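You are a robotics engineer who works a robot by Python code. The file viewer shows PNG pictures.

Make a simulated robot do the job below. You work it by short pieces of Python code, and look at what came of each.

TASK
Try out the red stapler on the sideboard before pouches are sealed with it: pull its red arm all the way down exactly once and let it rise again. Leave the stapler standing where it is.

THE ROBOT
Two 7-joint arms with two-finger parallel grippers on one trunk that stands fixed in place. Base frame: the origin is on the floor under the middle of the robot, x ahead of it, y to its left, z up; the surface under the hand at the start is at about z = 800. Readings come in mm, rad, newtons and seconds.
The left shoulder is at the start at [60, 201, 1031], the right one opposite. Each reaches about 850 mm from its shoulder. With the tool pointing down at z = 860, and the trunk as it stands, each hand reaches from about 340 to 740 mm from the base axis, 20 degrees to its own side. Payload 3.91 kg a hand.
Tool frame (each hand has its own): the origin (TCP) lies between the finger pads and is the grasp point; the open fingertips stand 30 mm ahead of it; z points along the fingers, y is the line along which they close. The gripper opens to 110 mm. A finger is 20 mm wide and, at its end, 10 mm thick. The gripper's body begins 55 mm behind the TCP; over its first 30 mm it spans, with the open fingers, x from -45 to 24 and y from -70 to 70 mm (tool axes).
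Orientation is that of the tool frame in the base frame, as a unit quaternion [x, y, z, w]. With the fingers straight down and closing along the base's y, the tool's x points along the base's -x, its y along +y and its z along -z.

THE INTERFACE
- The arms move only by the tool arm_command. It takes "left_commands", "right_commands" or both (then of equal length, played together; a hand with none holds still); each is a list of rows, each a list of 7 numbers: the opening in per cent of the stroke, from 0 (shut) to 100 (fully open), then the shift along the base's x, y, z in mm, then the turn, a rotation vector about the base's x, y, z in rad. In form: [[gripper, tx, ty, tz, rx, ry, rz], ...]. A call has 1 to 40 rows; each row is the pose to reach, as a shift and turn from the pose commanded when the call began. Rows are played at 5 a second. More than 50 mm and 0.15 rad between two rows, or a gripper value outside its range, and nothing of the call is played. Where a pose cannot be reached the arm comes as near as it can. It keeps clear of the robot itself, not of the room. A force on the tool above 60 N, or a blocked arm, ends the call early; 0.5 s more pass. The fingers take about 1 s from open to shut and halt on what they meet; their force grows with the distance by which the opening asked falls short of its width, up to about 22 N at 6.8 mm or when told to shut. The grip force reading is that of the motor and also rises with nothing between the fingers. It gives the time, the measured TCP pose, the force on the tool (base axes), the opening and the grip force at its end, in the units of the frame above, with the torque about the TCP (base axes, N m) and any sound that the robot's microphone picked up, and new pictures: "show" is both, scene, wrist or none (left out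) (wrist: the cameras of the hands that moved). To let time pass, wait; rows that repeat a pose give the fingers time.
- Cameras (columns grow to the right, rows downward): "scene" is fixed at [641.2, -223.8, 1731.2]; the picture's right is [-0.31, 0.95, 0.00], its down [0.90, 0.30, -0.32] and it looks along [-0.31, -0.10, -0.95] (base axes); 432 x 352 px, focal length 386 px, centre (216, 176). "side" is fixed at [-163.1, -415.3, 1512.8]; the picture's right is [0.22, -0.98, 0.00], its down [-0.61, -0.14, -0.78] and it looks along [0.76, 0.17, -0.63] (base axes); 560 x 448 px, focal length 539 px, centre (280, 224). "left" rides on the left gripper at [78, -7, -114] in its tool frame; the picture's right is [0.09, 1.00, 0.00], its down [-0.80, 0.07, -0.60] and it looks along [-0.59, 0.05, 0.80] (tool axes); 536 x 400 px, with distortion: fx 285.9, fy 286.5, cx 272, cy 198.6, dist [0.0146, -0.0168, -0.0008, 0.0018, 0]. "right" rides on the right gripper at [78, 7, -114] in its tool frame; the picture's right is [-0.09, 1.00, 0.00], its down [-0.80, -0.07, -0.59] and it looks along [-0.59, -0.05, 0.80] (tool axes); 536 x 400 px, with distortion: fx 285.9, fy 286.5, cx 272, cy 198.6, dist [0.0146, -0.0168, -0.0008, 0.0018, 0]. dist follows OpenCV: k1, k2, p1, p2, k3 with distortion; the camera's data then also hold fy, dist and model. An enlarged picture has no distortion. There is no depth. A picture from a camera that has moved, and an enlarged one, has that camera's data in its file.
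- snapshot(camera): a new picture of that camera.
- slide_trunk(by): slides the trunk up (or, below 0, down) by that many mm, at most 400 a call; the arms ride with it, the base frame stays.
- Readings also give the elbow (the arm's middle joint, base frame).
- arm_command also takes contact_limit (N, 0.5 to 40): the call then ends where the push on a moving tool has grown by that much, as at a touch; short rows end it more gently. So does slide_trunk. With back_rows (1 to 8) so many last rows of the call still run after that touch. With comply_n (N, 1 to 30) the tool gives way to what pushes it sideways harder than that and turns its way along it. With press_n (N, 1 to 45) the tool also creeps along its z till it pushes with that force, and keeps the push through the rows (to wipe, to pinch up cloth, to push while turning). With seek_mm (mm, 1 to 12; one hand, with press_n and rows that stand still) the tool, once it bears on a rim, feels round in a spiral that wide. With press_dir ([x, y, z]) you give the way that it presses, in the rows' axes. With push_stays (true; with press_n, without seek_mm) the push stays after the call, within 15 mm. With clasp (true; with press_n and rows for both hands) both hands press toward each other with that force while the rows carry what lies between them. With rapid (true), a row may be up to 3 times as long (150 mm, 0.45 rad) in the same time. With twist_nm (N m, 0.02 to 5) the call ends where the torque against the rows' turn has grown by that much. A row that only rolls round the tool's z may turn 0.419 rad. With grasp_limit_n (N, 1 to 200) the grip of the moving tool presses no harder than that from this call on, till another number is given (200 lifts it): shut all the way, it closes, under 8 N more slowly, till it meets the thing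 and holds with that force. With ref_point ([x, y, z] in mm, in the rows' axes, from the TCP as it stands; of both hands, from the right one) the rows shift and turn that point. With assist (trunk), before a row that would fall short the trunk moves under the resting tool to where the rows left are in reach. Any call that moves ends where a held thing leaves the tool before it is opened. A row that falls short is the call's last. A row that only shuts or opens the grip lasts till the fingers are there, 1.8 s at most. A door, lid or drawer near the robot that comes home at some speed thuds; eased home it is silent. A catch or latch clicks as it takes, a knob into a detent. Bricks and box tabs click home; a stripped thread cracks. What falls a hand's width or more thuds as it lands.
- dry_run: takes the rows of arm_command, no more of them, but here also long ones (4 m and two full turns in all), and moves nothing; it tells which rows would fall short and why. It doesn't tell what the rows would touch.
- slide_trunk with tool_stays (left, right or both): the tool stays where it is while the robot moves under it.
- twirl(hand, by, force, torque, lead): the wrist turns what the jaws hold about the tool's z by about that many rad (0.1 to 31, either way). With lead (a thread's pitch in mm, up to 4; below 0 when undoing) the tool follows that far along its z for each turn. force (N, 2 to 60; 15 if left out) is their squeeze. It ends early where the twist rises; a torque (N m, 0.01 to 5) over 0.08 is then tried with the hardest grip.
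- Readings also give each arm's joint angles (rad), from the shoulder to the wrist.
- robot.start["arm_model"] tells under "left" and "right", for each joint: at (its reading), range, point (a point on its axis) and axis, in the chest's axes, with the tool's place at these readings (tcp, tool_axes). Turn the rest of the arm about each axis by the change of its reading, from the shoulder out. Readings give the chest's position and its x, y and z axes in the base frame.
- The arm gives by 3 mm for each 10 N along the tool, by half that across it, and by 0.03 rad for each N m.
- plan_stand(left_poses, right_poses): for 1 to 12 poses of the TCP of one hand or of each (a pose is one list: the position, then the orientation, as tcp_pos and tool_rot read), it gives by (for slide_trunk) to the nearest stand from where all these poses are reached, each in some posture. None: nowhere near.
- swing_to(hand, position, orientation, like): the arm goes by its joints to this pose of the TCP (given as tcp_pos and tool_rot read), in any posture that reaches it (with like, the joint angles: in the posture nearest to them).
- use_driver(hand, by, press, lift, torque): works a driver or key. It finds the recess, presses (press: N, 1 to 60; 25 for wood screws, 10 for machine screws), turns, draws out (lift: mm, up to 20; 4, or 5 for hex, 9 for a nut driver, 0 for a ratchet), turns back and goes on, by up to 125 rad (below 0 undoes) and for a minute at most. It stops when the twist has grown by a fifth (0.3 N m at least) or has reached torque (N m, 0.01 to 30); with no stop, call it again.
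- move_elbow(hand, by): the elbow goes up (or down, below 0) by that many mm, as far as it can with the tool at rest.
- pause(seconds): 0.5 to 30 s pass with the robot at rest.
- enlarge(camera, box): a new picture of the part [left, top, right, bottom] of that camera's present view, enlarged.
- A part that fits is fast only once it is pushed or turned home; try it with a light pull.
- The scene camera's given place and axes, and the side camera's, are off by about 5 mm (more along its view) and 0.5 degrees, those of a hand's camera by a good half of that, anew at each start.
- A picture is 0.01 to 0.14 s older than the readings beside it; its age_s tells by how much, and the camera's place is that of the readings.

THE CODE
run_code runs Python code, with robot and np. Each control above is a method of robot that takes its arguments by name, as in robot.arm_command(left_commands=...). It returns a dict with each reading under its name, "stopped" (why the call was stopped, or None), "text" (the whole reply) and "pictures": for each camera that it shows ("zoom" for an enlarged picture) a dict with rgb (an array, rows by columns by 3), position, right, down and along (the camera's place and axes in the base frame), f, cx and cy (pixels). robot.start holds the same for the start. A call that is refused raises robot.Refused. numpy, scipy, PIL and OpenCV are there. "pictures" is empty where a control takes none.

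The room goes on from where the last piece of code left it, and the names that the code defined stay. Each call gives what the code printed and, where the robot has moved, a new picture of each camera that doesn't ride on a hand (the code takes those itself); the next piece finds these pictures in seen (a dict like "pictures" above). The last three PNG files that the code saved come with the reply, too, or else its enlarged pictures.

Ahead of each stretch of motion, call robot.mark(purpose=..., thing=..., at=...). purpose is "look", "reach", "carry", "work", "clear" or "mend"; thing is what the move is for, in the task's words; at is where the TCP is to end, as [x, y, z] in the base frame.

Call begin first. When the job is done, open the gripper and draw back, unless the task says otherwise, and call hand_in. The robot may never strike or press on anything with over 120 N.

Request:
begin()

```text
The code runs in /workdir/runs/start0.
t: 0.0
left_tcp_pos: [308.3, -24.0, 1126.3]
left_tool_rot: [0.0, 1.0, 0.0, -0.001]
left_wrist_force: [-0.3, 0.1, 0.0]
left_wrist_torque: [0.01, -0.02, -0.01]
left_gripper_width: 109.8
left_finger_force: 0.1
left_joint angles: [-0.923, 0.328, -0.024, 1.616, -0.208, 1.477, 0.949]
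left_elbow: [129.8, 226.5, 1362.1]
right_tcp_pos: [371.9, -415.2, 1050.8]
right_tool_rot: [0.001, 1.0, 0.0, 0.0]
right_wrist_force: [-0.4, 0.3, -0.6]
right_wrist_torque: [-0.01, 0.01, 0.01]
right_gripper_width: 110.1
right_finger_force: 0.0
right_joint angles: [-0.14, 0.093, -0.559, 1.662, -0.284, 1.269, -0.347]
right_elbow: [89.9, -312.2, 1348.5]
trunk travel left (down, up): [-475.0, 115.0]
chest position: [2.0, -1.0, 1030.5]
chest axes: [[1.0, 0.0, -0.0012], [0.0, 1.0, 0.0009], [0.0012, -0.0009, 1.0]]
at 0 s; pictures: scene, side
```

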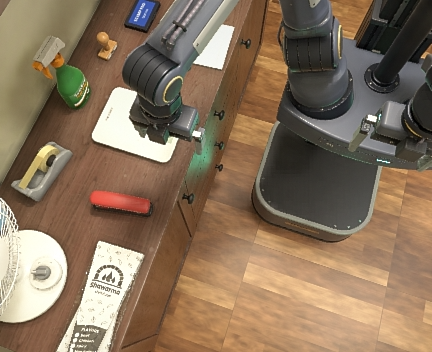

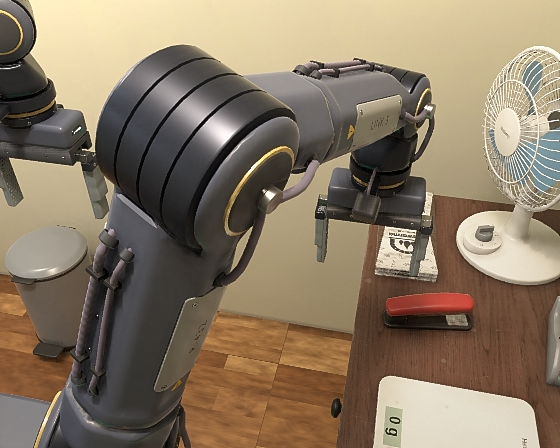

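```python
from PIL import Image
print(robot.start.keys())
def save(p,name):
    Image.fromarray(np.asarray(p['rgb']).astype('uint8')).save(name)
z1=robot.enlarge(camera='scene',box=[82,170,162,235])
z2=robot.enlarge(camera='side',box=[375,270,485,350])
r=robot.snapshot(camera='right')
for z in (z1,z2,r):
    for k,p in z['pictures'].items():
        print(k,{a:(b if a!='rgb' else b.shape) for a,b in p.items()})
save(z1['pictures']['zoom'],'a.png');save(z2['pictures']['zoom'],'b.png');save(r['pictures']['right'],'c.png')
```

```text
dict_keys(['stopped', 'text', 't', 'left_tcp_pos', 'left_tool_rot', 'left_wrist_force', 'left_wrist_torque', 'left_gripper_width', 'left_finger_force', 'left_joint angles', 'left_elbow', 'right_tcp_pos', 'right_tool_rot', 'right_wrist_force', 'right_wrist_torque', 'right_gripper_width', 'right_finger_force', 'right_joint angles', 'right_elbow', 'trunk travel left (down, up)', 'chest position', 'chest axes', 'pictures', 'arm_model'])
zoom {'position': array([ 641.2, -223.8, 1731.2]), 'right': array([-0.3148,  0.9491,  0.    ]), 'down': array([ 0.8979,  0.2978, -0.3242]), 'along': array([-0.3077, -0.1021, -0.946 ]), 'f': 2084.8, 'cx': 723.6, 'cy': 32.9, 'age_s': 0.058, 'rgb': (352, 432, 3)}
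zoom {'position': array([-163.1, -415.3, 1512.8]), 'right': array([ 0.219 , -0.9757,  0.    ]), 'down': array([-0.6142, -0.1378, -0.777 ]), 'along': array([ 0.7582,  0.1701, -0.6295]), 'f': 2745.3, 'cx': -483.6, 'cy': -213.8, 'age_s': 0.078, 'rgb': (448, 560, 3)}
right {'position': array([ 295. , -407. , 1164.3]), 'right': array([8.84e-02, 9.96e-01, 3.00e-04]), 'down': array([ 0.8008, -0.0713,  0.5946]), 'along': array([ 0.5923, -0.0524, -0.804 ]), 'f': 285.9, 'cx': 272.0, 'cy': 198.6, 'fy': 286.5, 'dist': array([ 0.0146, -0.0168, -0.0008,  0.0018,  0.    ]), 'model': 'radial', 'age_s': 0.032, 'rgb': (400, 536, 3)}
at 0 s; pictures: a.png, b.png, c.png
```

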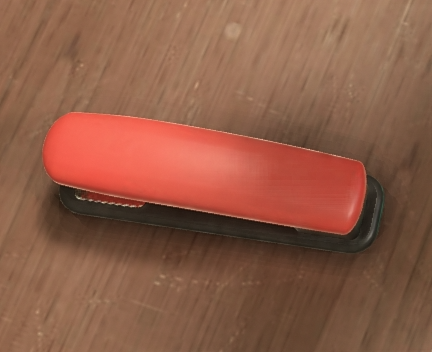

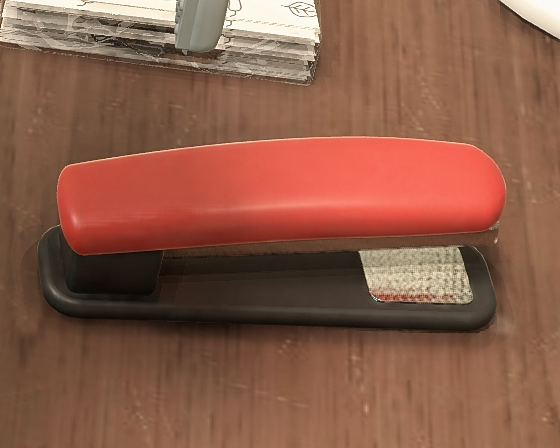

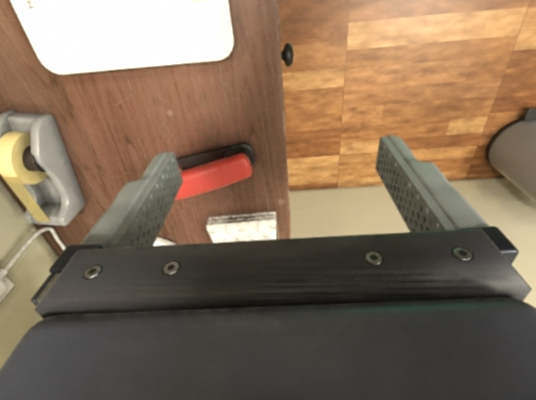

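```python
import cv2
A=z1['pictures']['zoom'];B=z2['pictures']['zoom'];C=r['pictures']['right']
def ray(p,u,v):
    if 'dist' in p:
        K=np.array([[p['f'],0,p['cx']],[0,p['fy'],p['cy']],[0,0,1]])
        x,y=cv2.undistortPoints(np.array([[[u,v]]],float),K,np.array(p['dist']))[0,0]
    else:
        x=(u-p['cx'])/p['f'];y=(v-p['cy'])/p['f']
    d=x*np.array(p['right'])+y*np.array(p['down'])+np.array(p['along'])
    return np.array(p['position']),d/np.linalg.norm(d)
def onz(p,u,v,z):
    o,d=ray(p,u,v);return o+d*(z-o[2])/d[2]
def tri(*obs):
    M=np.zeros((3,3));b=np.zeros(3);R=[]
    for p,u,v in obs:
        o,d=ray(p,u,v);P=np.eye(3)-np.outer(d,d);M+=P;b+=P@o;R.append((P,o))
    x=np.linalg.solve(M,b)
    return x.round(1),[round(np.linalg.norm(P@(x-o)),1) for P,o in R]
def proj(p,X):
    d=np.array(X)-p['position'];x=d@p['right'];y=d@p['down'];z=d@p['along']
    if 'dist' in p:
        K=np.array([[p['f'],0,p['cx']],[0,p['fy'],p['cy']],[0,0,1]])
        return cv2.projectPoints(np.array([[x,y,z]]),np.zeros(3),np.zeros(3),K,np.array(p['dist']))[0][0,0]
    return np.array([p['cx']+p['f']*x/z,p['cy']+p['f']*y/z])
print('arm nose',tri((A,43,145),(B,505,185)))
print('arm rear',tri((A,363,195),(B,62,200)))
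print('arm rear far corner',tri((A,352,233),(B,66,167)))
print('arm rear near corner',tri((A,364,163),(B,74,251)))
for z in (800,810):
  print(z,'base A',[onz(A,u,v,z).round() for u,v in [(62,210),(370,254),(384,182)]])
  print(z,'base B',[onz(B,u,v,z).round() for u,v in [(45,315),(495,330),(42,228),(485,247)]])
z3=robot.enlarge(camera='right',box=[150,120,290,225])
D=z3['pictures']['zoom'];print({a:(b if a!='rgb' else b.shape) for a,b in D.items()})
for n,p in zip('abc',(A,B,D)):
    im=Image.fromarray(p['rgb']);im.resize((im.width*2,im.height*2),Image.LANCZOS).save(n+'.png')
```

```text
arm nose (array([ 498.7, -589.3,  853.6]), [np.float64(4.6), np.float64(4.6)])
arm rear (array([ 473.6, -451.1,  840.8]), [np.float64(4.4), np.float64(4.4)])
arm rear far corner (array([ 490.7, -450.8,  838.4]), [np.float64(5.2), np.float64(5.2)])
arm rear near corner (array([ 458.4, -457.3,  834.2]), [np.float64(3.9), np.float64(3.9)])
800 base A [array([ 515., -585.,  800.]), array([ 490., -444.,  800.]), array([ 457., -450.,  800.])]
800 base B [array([ 461., -456.,  800.]), array([ 487., -602.,  800.]), array([ 499., -452.,  800.]), array([ 524., -600.,  800.])]
810 base A [array([ 517., -581.,  810.]), array([ 492., -441.,  810.]), array([ 459., -448.,  810.])]
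810 base B [array([ 452., -455.,  810.]), array([ 478., -599.,  810.]), array([ 490., -452.,  810.]), array([ 514., -598.,  810.])]
{'position': array([ 295. , -407. , 1164.3]), 'right': array([8.84e-02, 9.96e-01, 3.00e-04]), 'down': array([ 0.8008, -0.0713,  0.5946]), 'along': array([ 0.5923, -0.0524, -0.804 ]), 'f': 1080.8, 'cx': 464.6, 'cy': 295.9, 'age_s': 0.032, 'rgb': (396, 536, 3)}
at 0 s; pictures: a.png, b.png, c.png
```

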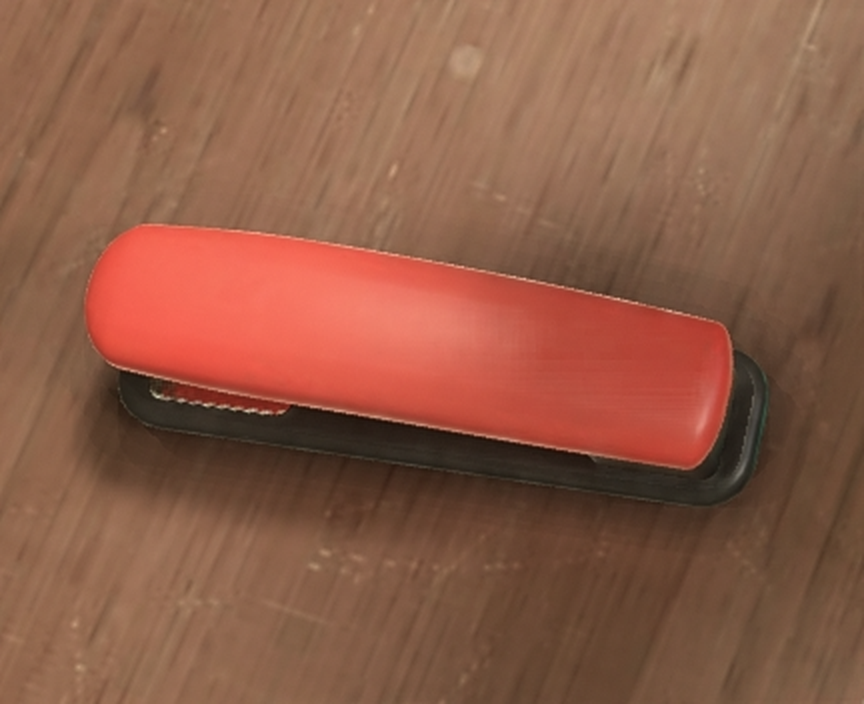

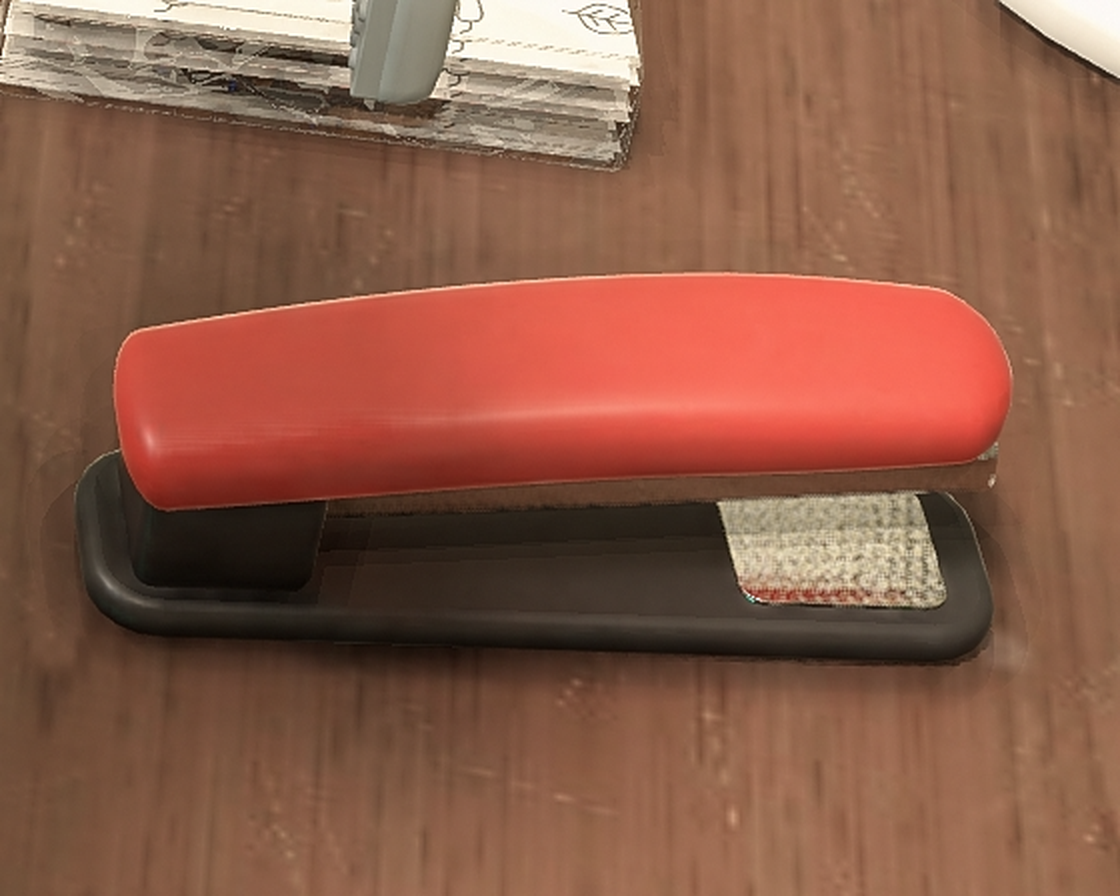

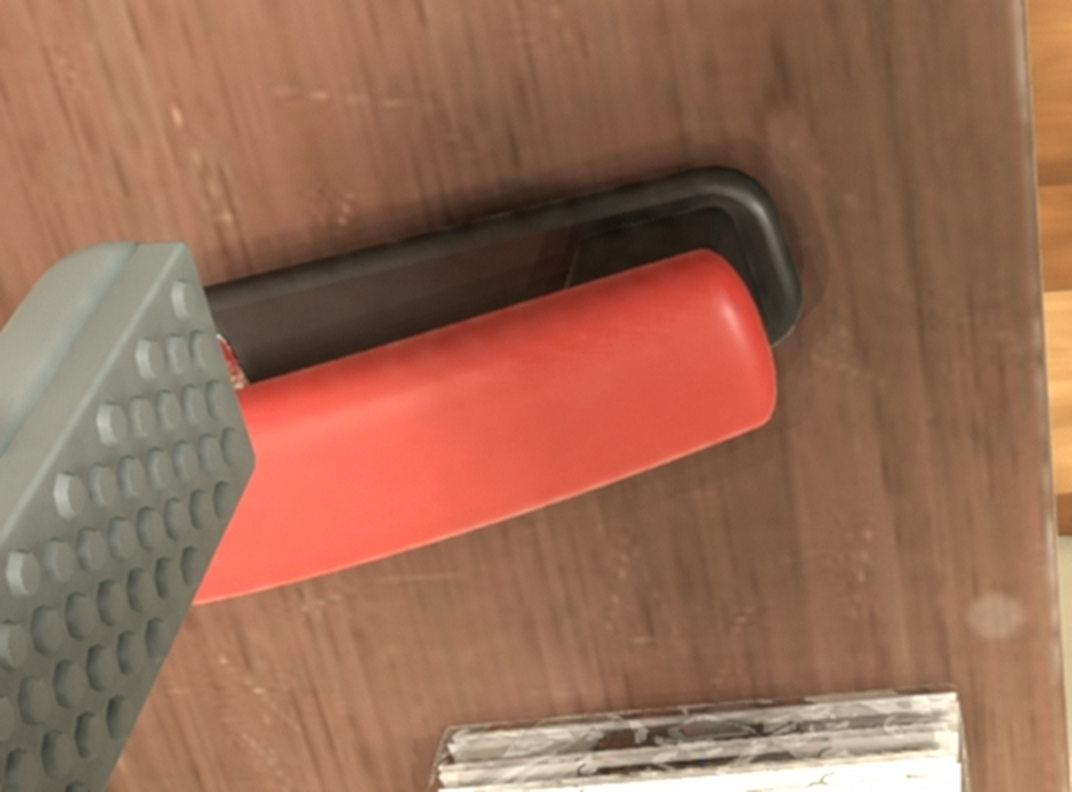

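```python
print('rear near corner',tri((A,364,163),(D,353,125)),tri((B,76,254),(D,353,125)))
print('rear far corner',tri((A,350,234),(D,382,212)),tri((B,66,167),(D,382,212)))
for z in (795,800,805): print(z,[onz(D,u,v,z).round(1) for u,v in [(110,142),(350,84),(400,150)]],[onz(B,u,v,z).round(1) for u,v in [(70,317),(470,331)]],[onz(A,u,v,z).round(1) for u,v in [(80,213),(350,253)]])
# scratch mark on table
print('mark',tri((A,202,105),(D,89,58)))
print('mark2',tri((A,250,98),(D,170,49)), tri((A,163,283),(D,150,300)))
for z in (850,855,860,865): print(z,onz(A,90,152,z).round(1),onz(B,460,172,z).round(1))
# centre line of arm in scene camera
for (u,v,z) in [(75,147,860),(100,152,860),(150,161,858),(250,179,850),(350,197,840)]: print(onz(A,u,v,z).round(1))
print(robot.start['arm_model']['right'])
```

```text
rear near corner (array([ 459.3, -455.6,  839.4]), [np.float64(3.5), np.float64(3.5)]) (array([ 468.5, -462.1,  823.3]), [np.float64(0.5), np.float64(0.5)])
rear far corner (array([ 491.9, -449.4,  842.7]), [np.float64(4.1), np.float64(4.1)]) (array([ 501.7, -456. ,  828.8]), [np.float64(0.5), np.float64(0.5)])
795 [array([ 481.7, -560.3,  795. ]), array([ 465.9, -464.8,  795. ]), array([ 495. , -449.7,  795. ])] [array([ 466.2, -464.4,  795. ]), array([ 489.4, -595. ,  795. ])] [array([ 513.4, -578.8,  795. ]), array([ 491.7, -453.7,  795. ])]
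800 [array([ 479.2, -558.3,  800. ]), array([ 463.5, -464. ,  800. ]), array([ 492.3, -449.1,  800. ])] [array([ 461.8, -464. ,  800. ]), array([ 484.8, -593.7,  800. ])] [array([ 514.1, -576.9,  800. ]), array([ 492.5, -452.5,  800. ])]
805 [array([ 476.6, -556.2,  805. ]), array([ 461.2, -463.2,  805. ]), array([ 489.6, -448.6,  805. ])] [array([ 457.4, -463.7,  805. ]), array([ 480.3, -592.5,  805. ])] [array([ 514.8, -575. ,  805. ]), array([ 493.3, -451.3,  805. ])]
mark (array([ 446.8, -551.8,  795.4]), [np.float64(5.8), np.float64(5.8)])
mark2 (array([ 440.4, -522.2,  809.3]), [np.float64(1.0), np.float64(1.0)]) (array([ 533. , -534.9,  826.9]), [np.float64(15.1), np.float64(15.1)])
850 [ 494.4 -565.1  850. ] [ 507.3 -581.   850. ]
855 [ 495.2 -563.1  855. ] [ 502.2 -579.7  855. ]
860 [ 496.  -561.2  860. ] [ 497.2 -578.5  860. ]
865 [ 496.9 -559.3  865. ] [ 492.1 -577.2  865. ]
[ 496.  -568.3  860. ]
[ 494.7 -557.1  860. ]
[ 491.2 -535.6  858. ]
[ 483.6 -493.8  850. ]
[ 475.5 -452.   840. ]
{'at': [-0.13945, 0.09215, -0.55833, 1.66086, -0.28379, 1.2692, -0.34715], 'range': [[-2.25147, 2.25147], [-1.46608, 2.05949], [-2.56563, 2.56563], [0.03491, 2.6529], [-2.86234, 2.86234], [-2.00713, 2.00713], [-3.00197, 3.00197]], 'point': [[59.0, -145.5, -150.8], [58.8, -200.5, 0.5], [67.9, -233.8, 95.8], [89.2, -311.6, 318.2], [178.9, -344.0, 288.8], [369.5, -413.0, 226.1], [369.6, -413.1, 156.1]], 'axis': [[0.0011, 0.3421, -0.9397], [-0.1393, 0.9306, 0.3386], [0.0901, -0.3286, 0.9402], [0.4043, 0.8748, 0.267], [0.8984, -0.325, -0.2954], [0.34, 0.9404, -0.0005], [0.0015, -0.0011, -1.0]], 'slides': [False, False, False, False, False, False, False], 'tcp': [369.8, -413.2, 21.1], 'tool_axes': [[-1.0, -0.0002, -0.0015], [-0.0002, 1.0, -0.0011], [0.0015, -0.0011, -1.0]]}
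at 0 s; pictures: none, as the robot has not moved
```

```python
S=robot.start['pictures']['scene'];Sd=robot.start['pictures']['side']
print('fan knob',tri((S,41,272),(Sd,484,233)))
print('fan base',[onz(Sd,u,v,805).round() for u,v in [(457,240),(520,284)]])
for z in (1000,1050,1100,1150): print('cage',z,onz(S,20,250,z).round(),onz(S,0,198,z).round(),onz(Sd,503,132,z).round(),onz(Sd,555,150,z).round())
from scipy.spatial.transform import Rotation as Rot
ax=np.array([0.174,-0.985,0]);nr=np.array([0.985,0.174,0])
p0=np.array(robot.start['right_tcp_pos'])
hover=np.array([499,-574,945.])
yaw=0.175
def path(d,n,yaw):
    rows=[]
    for i in range(1,n+1):
        s=i/n; s=s*s*(3-2*s)
        sz=s**1.5
        rows.append([max(0,100-100*i/(n-3)),d[0]*s,d[1]*s,d[2]*sz,0,0,yaw*s])
    return rows
rows=path(hover-p0,10,yaw)
print(np.round(rows,2))
print(robot.dry_run(right_commands=rows+[[0,*(hover-p0+[0,0,-90]),0,0,yaw]])['text'])
```

```text
fan knob (array([ 691.5, -619.9,  850.6]), [np.float64(2.8), np.float64(2.8)])
fan base [array([ 717., -583.,  805.]), array([ 615., -692.,  805.])]
cage 1000 [ 659. -606. 1000.] [ 580. -691. 1000.] [ 821. -632. 1000.] [ 773. -718. 1000.]
cage 1050 [ 658. -580. 1050.] [ 584. -659. 1050.] [ 725. -611. 1050.] [ 681. -688. 1050.]
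cage 1100 [ 656. -554. 1100.] [ 589. -627. 1100.] [ 629. -590. 1100.] [ 590. -659. 1100.]
cage 1150 [ 655. -528. 1150.] [ 593. -595. 1150.] [ 533. -568. 1150.] [ 499. -629. 1150.]
[[ 8.5710e+01  3.5600e+00 -4.4500e+00 -5.0000e-01  0.0000e+00  0.0000e+00
   0.0000e+00]
 [ 7.1430e+01  1.3220e+01 -1.6520e+01 -3.5500e+00  0.0000e+00  0.0000e+00
   2.0000e-02]
 [ 5.7140e+01  2.7450e+01 -3.4300e+01 -1.0620e+01  0.0000e+00  0.0000e+00
   4.0000e-02]
 [ 4.2860e+01  4.4740e+01 -5.5900e+01 -2.2100e+01  0.0000e+00  0.0000e+00
   6.0000e-02]
 [ 2.8570e+01  6.3550e+01 -7.9400e+01 -3.7410e+01  0.0000e+00  0.0000e+00
   9.0000e-02]
 [ 1.4290e+01  8.2360e+01 -1.0290e+02 -5.5190e+01  0.0000e+00  0.0000e+00
   1.1000e-01]
 [ 0.0000e+00  9.9650e+01 -1.2450e+02 -7.3440e+01  0.0000e+00  0.0000e+00
   1.4000e-01]
 [ 0.0000e+00  1.1388e+02 -1.4228e+02 -8.9730e+01  0.0000e+00  0.0000e+00
   1.6000e-01]
 [ 0.0000e+00  1.2354e+02 -1.5435e+02 -1.0139e+02  0.0000e+00  0.0000e+00
   1.7000e-01]
 [ 0.0000e+00  1.2710e+02 -1.5880e+02 -1.0580e+02  0.0000e+00  0.0000e+00
   1.8000e-01]]
every row is in reach
at 0 s; pictures: scene, side
```

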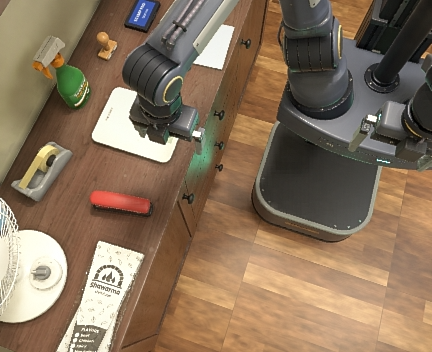

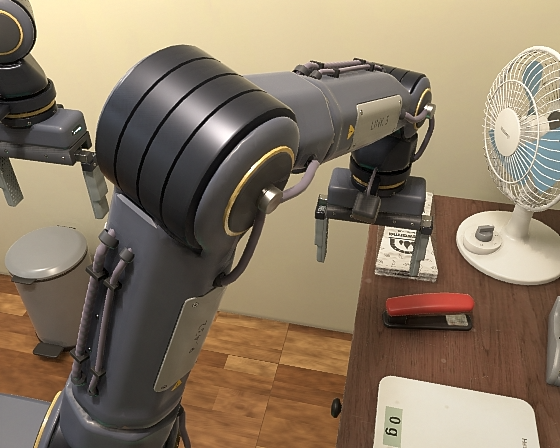

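```python
F1=robot.enlarge(camera='scene',box=[0,180,120,335])['pictures']['zoom']
F2=robot.enlarge(camera='side',box=[430,35,560,295])['pictures']['zoom']
for n,p in zip('ab',(F1,F2)):
    print({a:(b if a!='rgb' else b.shape) for a,b in p.items()})
    im=Image.fromarray(p['rgb']);im.resize((im.width*2,im.height*2),Image.LANCZOS).save(n+'.png')
L=robot.snapshot(camera='left')['pictures']['left'];save(L,'c.png')
```

```text
{'position': array([ 641.2, -223.8, 1731.2]), 'right': array([-0.3148,  0.9491,  0.    ]), 'down': array([ 0.8979,  0.2978, -0.3242]), 'along': array([-0.3077, -0.1021, -0.946 ]), 'f': 876.8, 'cx': 490.5, 'cy': -9.1, 'age_s': 0.058, 'rgb': (352, 432, 3)}
{'position': array([-163.1, -415.3, 1512.8]), 'right': array([ 0.219 , -0.9757,  0.    ]), 'down': array([-0.6142, -0.1378, -0.777 ]), 'along': array([ 0.7582,  0.1701, -0.6295]), 'f': 929.2, 'cx': 77.5, 'cy': 325.7, 'age_s': 0.078, 'rgb': (448, 560, 3)}
at 0 s; pictures: a.png, b.png, c.png
```

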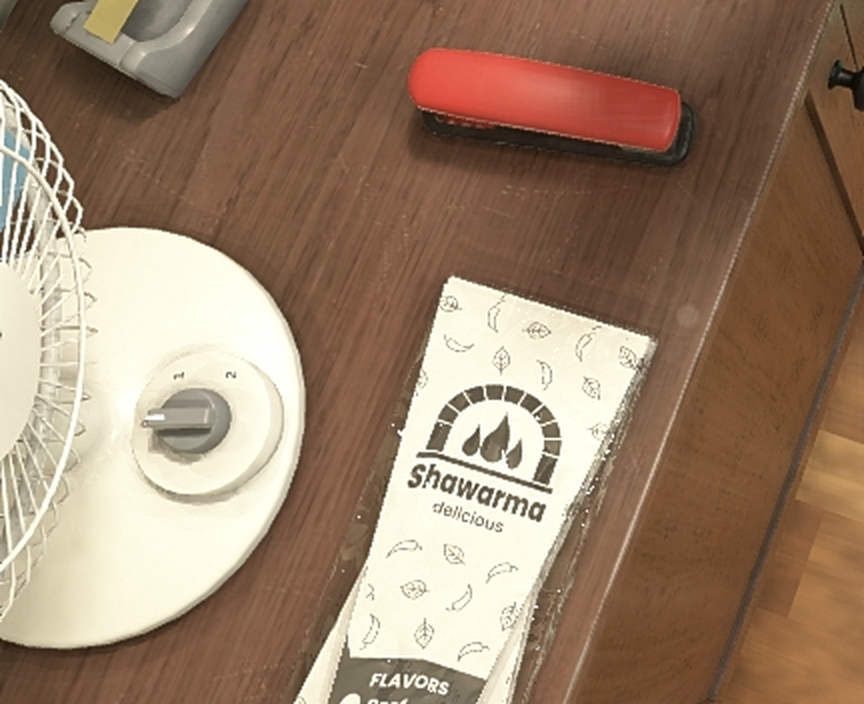

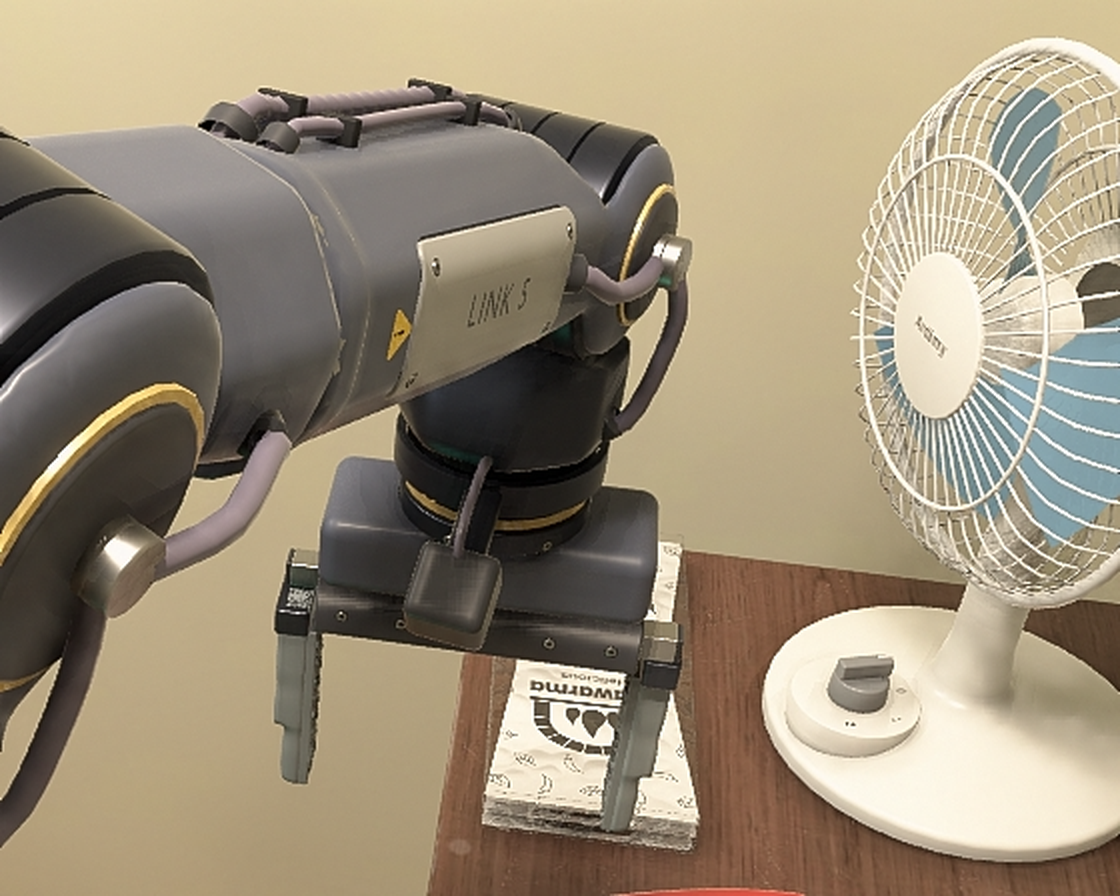

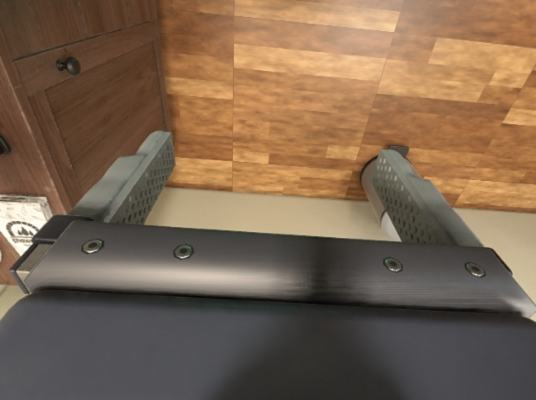

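```python
from scipy.optimize import least_squares
print('hub',tri((F1,-5,182),(F2,469,168)))
ringB=np.array([(955,156),(1010,185),(1045,300),(1040,400),(1000,485),(955,510),(900,465),(863,360),(870,250),(910,175)])/2
ringA=np.array([(0,147),(50,190),(78,260),(85,350),(72,440),(40,520),(0,575)])/2
def circ(x,R,off=0):
    n=np.array([np.sin(x[3])*np.cos(x[4]),np.cos(x[3])*np.cos(x[4]),np.sin(x[4])])
    e1=np.cross(n,[0,0,1]);e1/=np.linalg.norm(e1);e2=np.cross(n,e1)
    t=np.linspace(0,2*np.pi,720)[:,None]
    return x[:3]-n*off+R*(np.cos(t)*e1+np.sin(t)*e2)
def pj(p,X):
    d=X-p['position'];z=d@p['along'];return np.c_[p['cx']+p['f']*(d@p['right'])/z,p['cy']+p['f']*(d@p['down'])/z]
def res(x):
    c=circ(x,x[5]);o=[]
    for p,pts in((F1,ringA),(F2,ringB)):
        q=pj(p,c);o+=[np.min(np.linalg.norm(q-a,axis=1)) for a in pts]
    return o
s=least_squares(res,[670,-615,1090,0,0,80],x_scale=[10,10,10,.1,.1,10]);print(s.x.round(2),np.round(s.fun,1))
rimB=np.array([(1060,38),(1000,58),(1030,605),(1090,580),(1115,62)])/2
def res2(y):
    q=pj(F2,circ(s.x,y[0],y[1]));return [np.min(np.linalg.norm(q-a,axis=1)) for a in rimB]
s2=least_squares(res2,[130,50]);print(s2.x,s2.fun)
rim=circ(s.x,*s2.x);ring=circ(s.x,s.x[5])
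for c in (rim,ring):
    dd=np.linalg.norm(c[:,:2]-hover[:2],axis=1);print(c[dd.argmin()].round(),dd.min())
```

```text
hub (array([ 684.7, -604. , 1068.1]), [np.float64(5.3), np.float64(5.3)])
[ 6.88540e+02 -6.10530e+02  1.06778e+03 -3.40000e-01  5.00000e-02
  8.55000e+01] [ 1.2  1.6  2.2  2.1  2.8  3.2  3.9  0.9  0.5  0.5  1.8  1.6  2.1 11.2
  5.6  0.9  0.8]
[134.20682203  35.68383603] [3.41326418 0.12529978 4.39113582 2.27556383 2.38487238]
[ 576. -687. 1042.] 136.6348289532574
[ 608. -639. 1063.] 126.80964293505232
at 0 s; pictures: none, as the robot has not moved
```

```python
hover=np.array([499,-574,935.])
robot.mark(purpose='reach',thing='red arm of the stapler',at=hover.tolist())
rows=path(hover-p0,10,yaw)
o=robot.arm_command(right_commands=rows,show='wrist')
print(o['text'])
H=o['pictures']['right']
im=Image.fromarray(H['rgb']);im.resize((im.width*2,im.height*2),Image.LANCZOS).save('a.png')
E=robot.enlarge(camera='side',box=[375,240,495,340])['pictures']['zoom']
im=Image.fromarray(E['rgb']);im.resize((im.width*2,im.height*2),Image.LANCZOS).save('b.png')
```

```text
t: 3.2
left_tcp_pos: [308.2, -24.5, 1126.7]
left_tool_rot: [0.0, 1.0, 0.001, -0.001]
left_wrist_force: [0.1, -0.5, -0.3]
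left_wrist_torque: [0.0, -0.02, -0.01]
left_gripper_width: 109.8
left_finger_force: 0.2
left_joint angles: [-0.925, 0.328, -0.023, 1.614, -0.208, 1.48, 0.951]
left_elbow: [129.8, 226.5, 1362.1]
right_tcp_pos: [497.6, -571.7, 935.8]
right_tool_rot: [-0.088, 0.996, 0.001, -0.001]
right_wrist_force: [-0.4, -0.6, -0.5]
right_wrist_torque: [-0.02, -0.03, -0.02]
right_gripper_width: 0.0
right_finger_force: 15.7
right_joint angles: [0.4, 0.759, -0.482, 0.918, 0.068, 1.286, -0.909]
right_elbow: [274.1, -370.7, 1228.1]
right joints allow a turn about the tool's z of: [4.189, -2.269]
trunk travel left (down, up): [-475.0, 115.0]
chest position: [1.3, -0.5, 1031.3]
chest axes: [[1.0, 0.0, -0.0017], [0.0, 1.0, 0.0012], [0.0017, -0.0012, 1.0]]
at 3 s; pictures: scene, side, a.png, b.png
```

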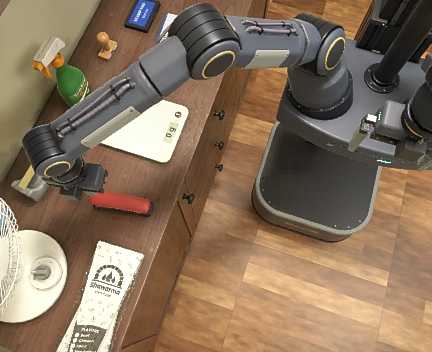

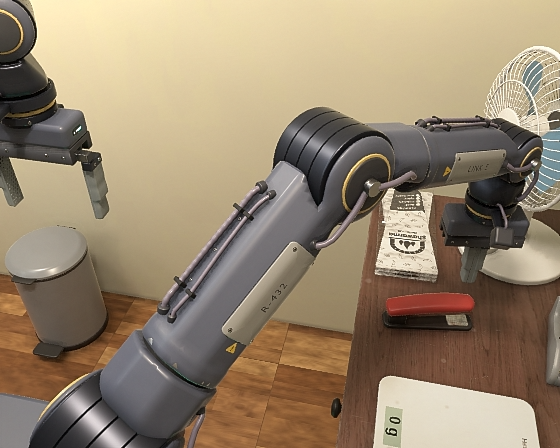

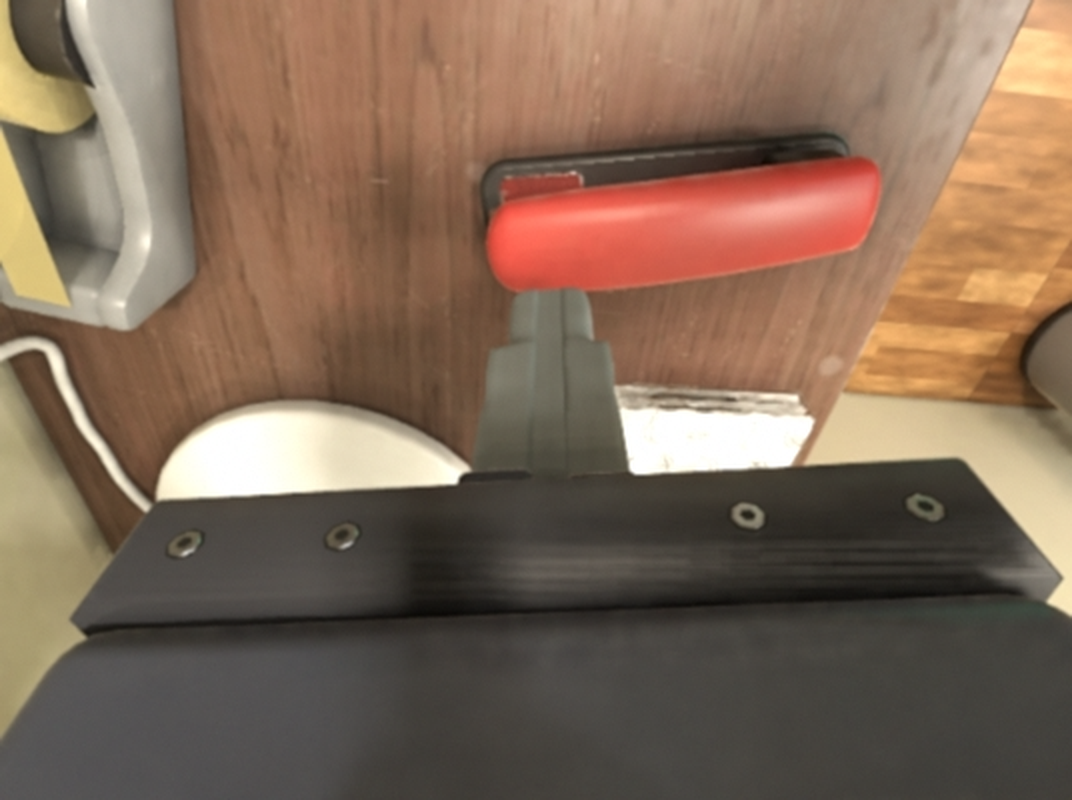

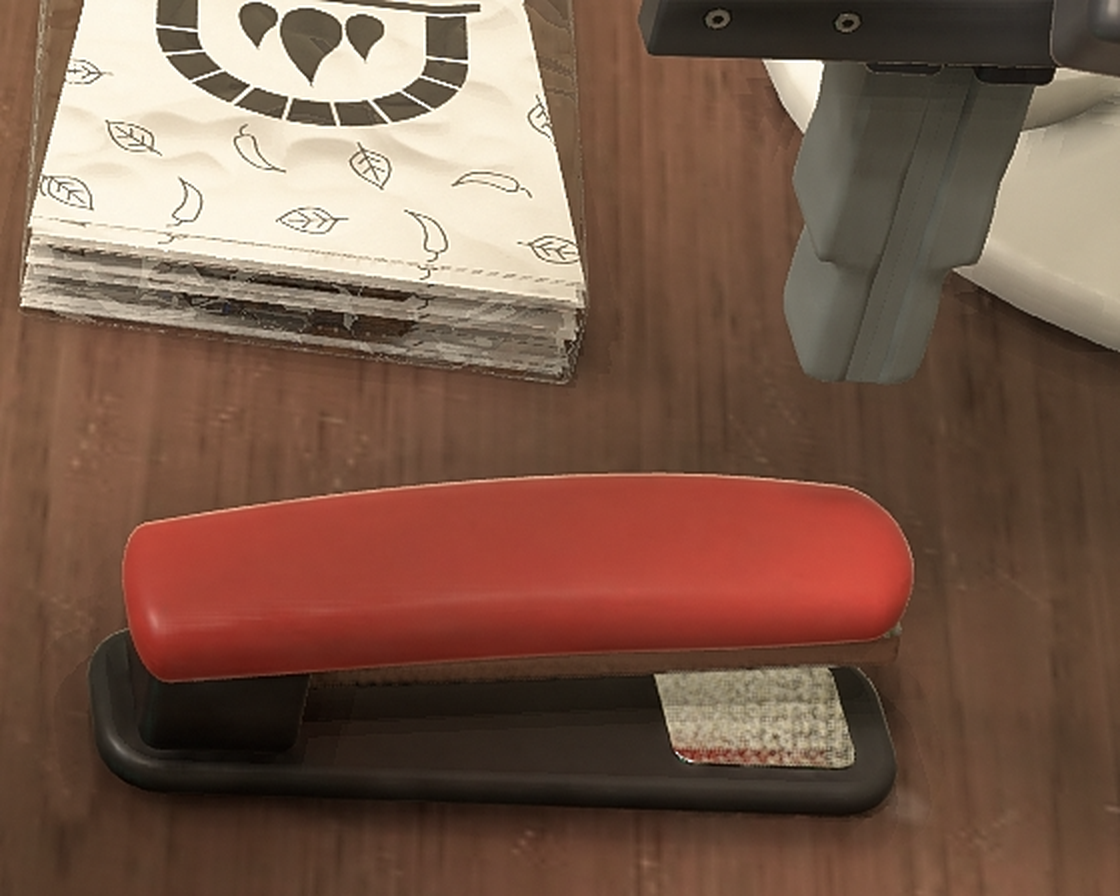

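```python
def sn(X): X=np.array(X);return np.array([X@ax,X@nr,X[2]]).round(1)
tcp=np.array(o['right_tcp_pos']);print('tcp',sn(tcp))
print('tip in H',proj(H,tcp+[0,0,-30]-nr*8)*2,'in E',proj(E,tcp+[0,0,-30]-nr*8)*2)
print('anvil rear near corner',tri((H,581/2,174/2),(E,682/2,764/2)));print(sn(tri((H,581/2,174/2),(E,682/2,764/2))[0]))
print('anvil front near corner',tri((H,502/2,177/2),(E,855/2,766/2)));print(sn(tri((H,502/2,177/2),(E,855/2,766/2))[0]))
for z in (800,803,806):print('base near',z,[sn(onz(H,u/2,v/2,z)) for u,v in [(510,158),(820,133),(480,195),(849,150)]])
for z in (845,850,855,860):print('arm',z,[sn(onz(H,u/2,v/2,z)) for u,v in [(550,193),(550,290),(486,245)]],[sn(onz(A,u/2,v/2,z)) for u,v in [(190,225),(165,377),(86,300)]])
H2=robot.enlarge(camera='right',box=[225,55,455,165])['pictures']['zoom']
im=Image.fromarray(H2['rgb']);im.resize((im.width*2,im.height*2),Image.LANCZOS).save('a.png')
```

```text
tcp [649.7 390.7 935.8]
tip in H [541.02949466 290.31101527] in E [858.52797908 381.79625849]
anvil rear near corner (array([ 482.7, -559.5,  809.9]), [np.float64(1.9), np.float64(1.9)])
[635.1 378.1 809.9]
anvil front near corner (array([ 486.3, -590.8,  812.6]), [np.float64(1.4), np.float64(1.4)])
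[666.6 376.2 812.6]
base near 800 [array([662.2, 373. , 800. ]), array([536.7, 374.8, 800. ]), array([676.8, 386.8, 800. ]), array([523.6, 382.4, 800. ])]
base near 803 [array([661.9, 372.3, 803. ]), array([538., 374., 803.]), array([676.4, 385.9, 803. ]), array([525. , 381.6, 803. ])]
base near 806 [array([661.7, 371.6, 806. ]), array([539.2, 373.3, 806. ]), array([676., 385., 806.]), array([526.5, 380.7, 806. ])]
arm 845 [array([646.1, 375.1, 845. ]), array([649.1, 412. , 845. ]), array([671.3, 391.8, 845. ])] [array([646.6, 369.4, 845. ]), array([643.6, 404.1, 845. ]), array([665.1, 389.6, 845. ])]
arm 850 [array([646. , 373.6, 850. ]), array([648.9, 409.6, 850. ]), array([670.6, 389.9, 850. ])] [array([644.8, 370.7, 850. ]), array([641.8, 405.2, 850. ]), array([663.2, 390.7, 850. ])]
arm 855 [array([646. , 372.1, 855. ]), array([648.8, 407.2, 855. ]), array([669.9, 388. , 855. ])] [array([643. , 371.9, 855. ]), array([640.1, 406.2, 855. ]), array([661.3, 391.9, 855. ])]
arm 860 [array([645.9, 370.6, 860. ]), array([648.6, 404.8, 860. ]), array([669.2, 386.1, 860. ])] [array([641.3, 373.2, 860. ]), array([638.3, 407.3, 860. ]), array([659.5, 393. , 860. ])]
at 3 s; pictures: a.png
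```

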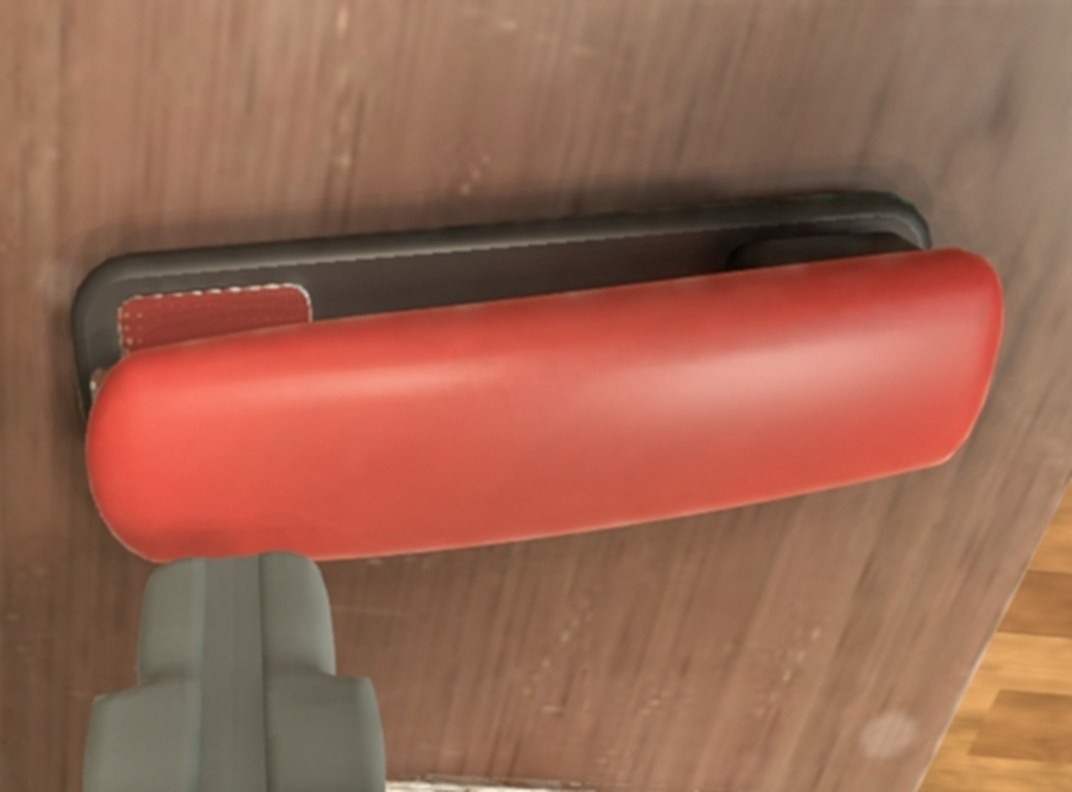

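```python
robot.mark(purpose='reach',thing='red arm of the stapler',at=[498,-572,888])
def rep(o):
    print('t',o['t'],'tcp',o['right_tcp_pos'],sn(o['right_tcp_pos']),'F',o['right_wrist_force'],'T',o['right_wrist_torque'],'stopped',o['stopped'])
    for l in o['text'].splitlines():
        if not l.startswith(('left_','right_','chest','trunk','t:','right joints')): print('  ',l)
o=robot.arm_command(right_commands=[[0,0,0,-d,0,0,0] for d in (5,10,15,20,25,30,35,39,43,46,49,52,55)],contact_limit=2.5)
rep(o)
def look(n):
    E=robot.enlarge(camera='side',box=[378,265,488,345])['pictures']['zoom']
    im=Image.fromarray(E['rgb']);im.resize((im.width*2,im.height*2),Image.LANCZOS).save(n);return E
E1=look('a.png')
```

```text
t 6.2 tcp [497.6, -573.2, 888.6] [651.2 390.4 888.6] F [0.5, -0.1, 1.3] T [0.06, -0.01, -0.01] stopped stopped in row 12 (right hand): the force on the tool changed by as much as was asked; the commanded pose now lies on the row's line, as far along as the tool got
   stopped in row 12 (right hand): the force on the tool changed by as much as was asked; the commanded pose now lies on the row's line, as far along as the tool got
at 6 s; pictures: scene, side, a.png
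```

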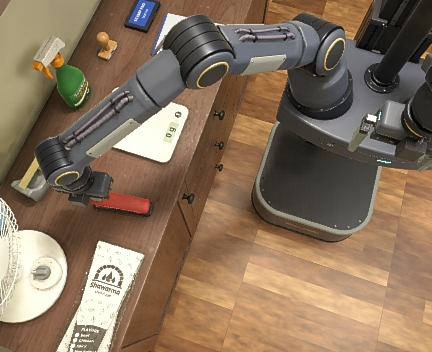

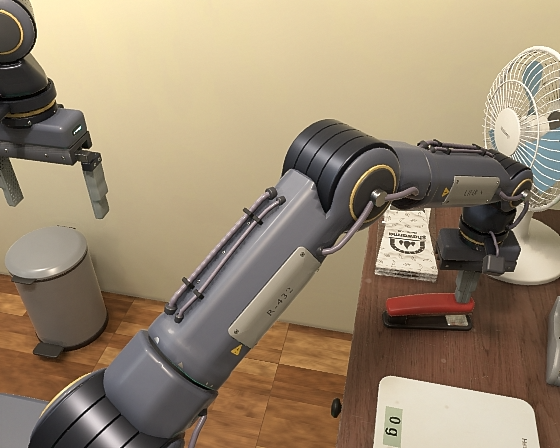

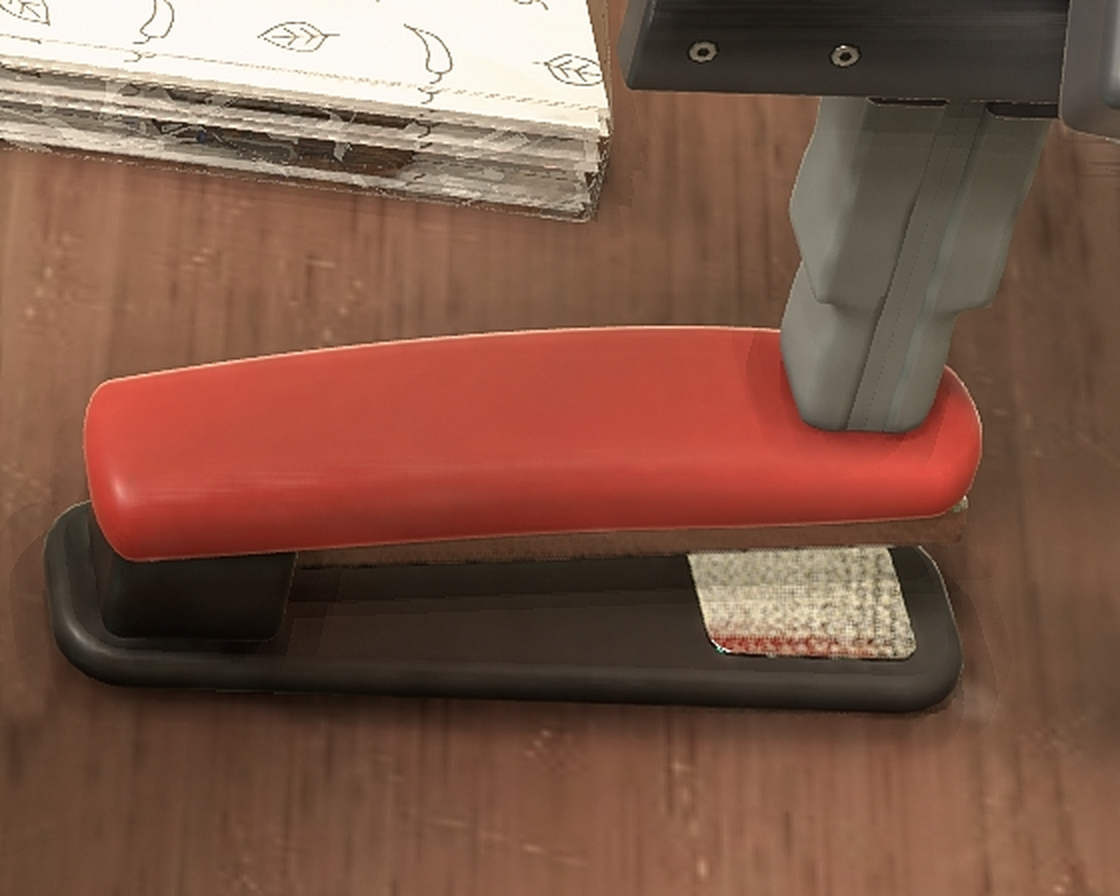

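```python
robot.mark(purpose='work',thing='red arm of the stapler',at=[498,-577,864])
def down(d,f,n):
    return [[0,*(ax*f*i/n+np.array([0,0,-d*i/n])),0,0,0] for i in range(1,n+1)]
o=robot.arm_command(right_commands=down(16,2.5,5))
rep(o)
E2=look('a.png')
```

```text
t 7.5 tcp [497.9, -577.7, 874.3] [655.7 389.9 874.3] F [1.7, -2.2, 3.9] T [-0.03, -0.01, -0.03] stopped None
at 8 s; pictures: scene, side, a.png
```

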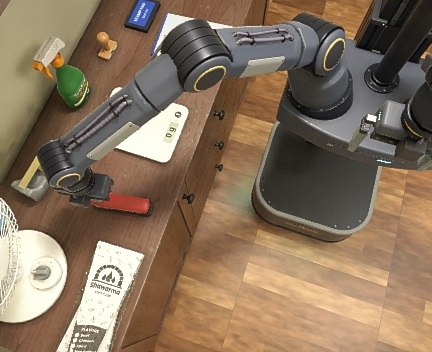

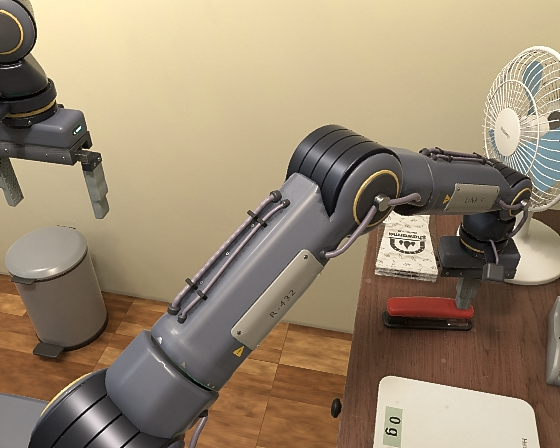

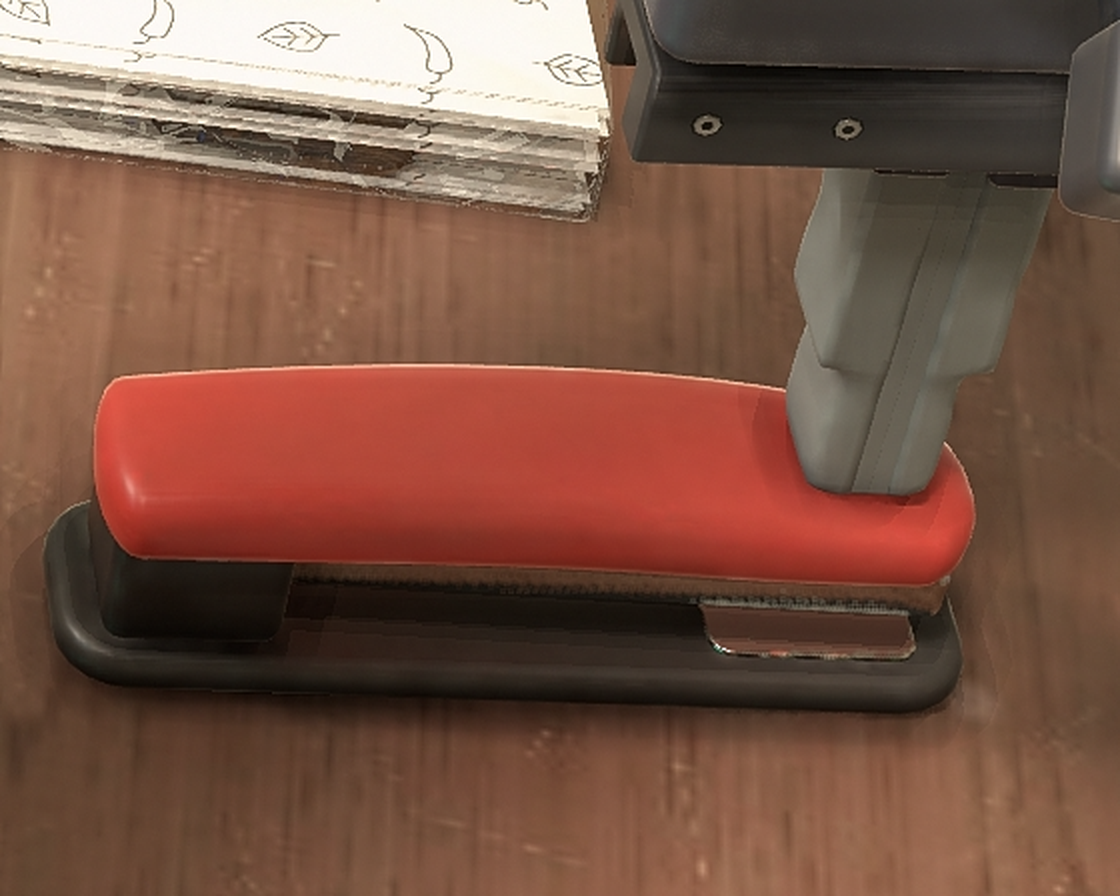

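```python
o=robot.arm_command(right_commands=down(11,0.8,4))
rep(o)
E3=look('a.png')
```

```text
t 8.6 tcp [498.7, -577.0, 871.9] [655.1 390.8 871.9] F [-1.9, 0.0, 21.9] T [0.11, 0.05, -0.01] stopped None
   heard: thud
at 9 s; pictures: scene, side, a.png
```

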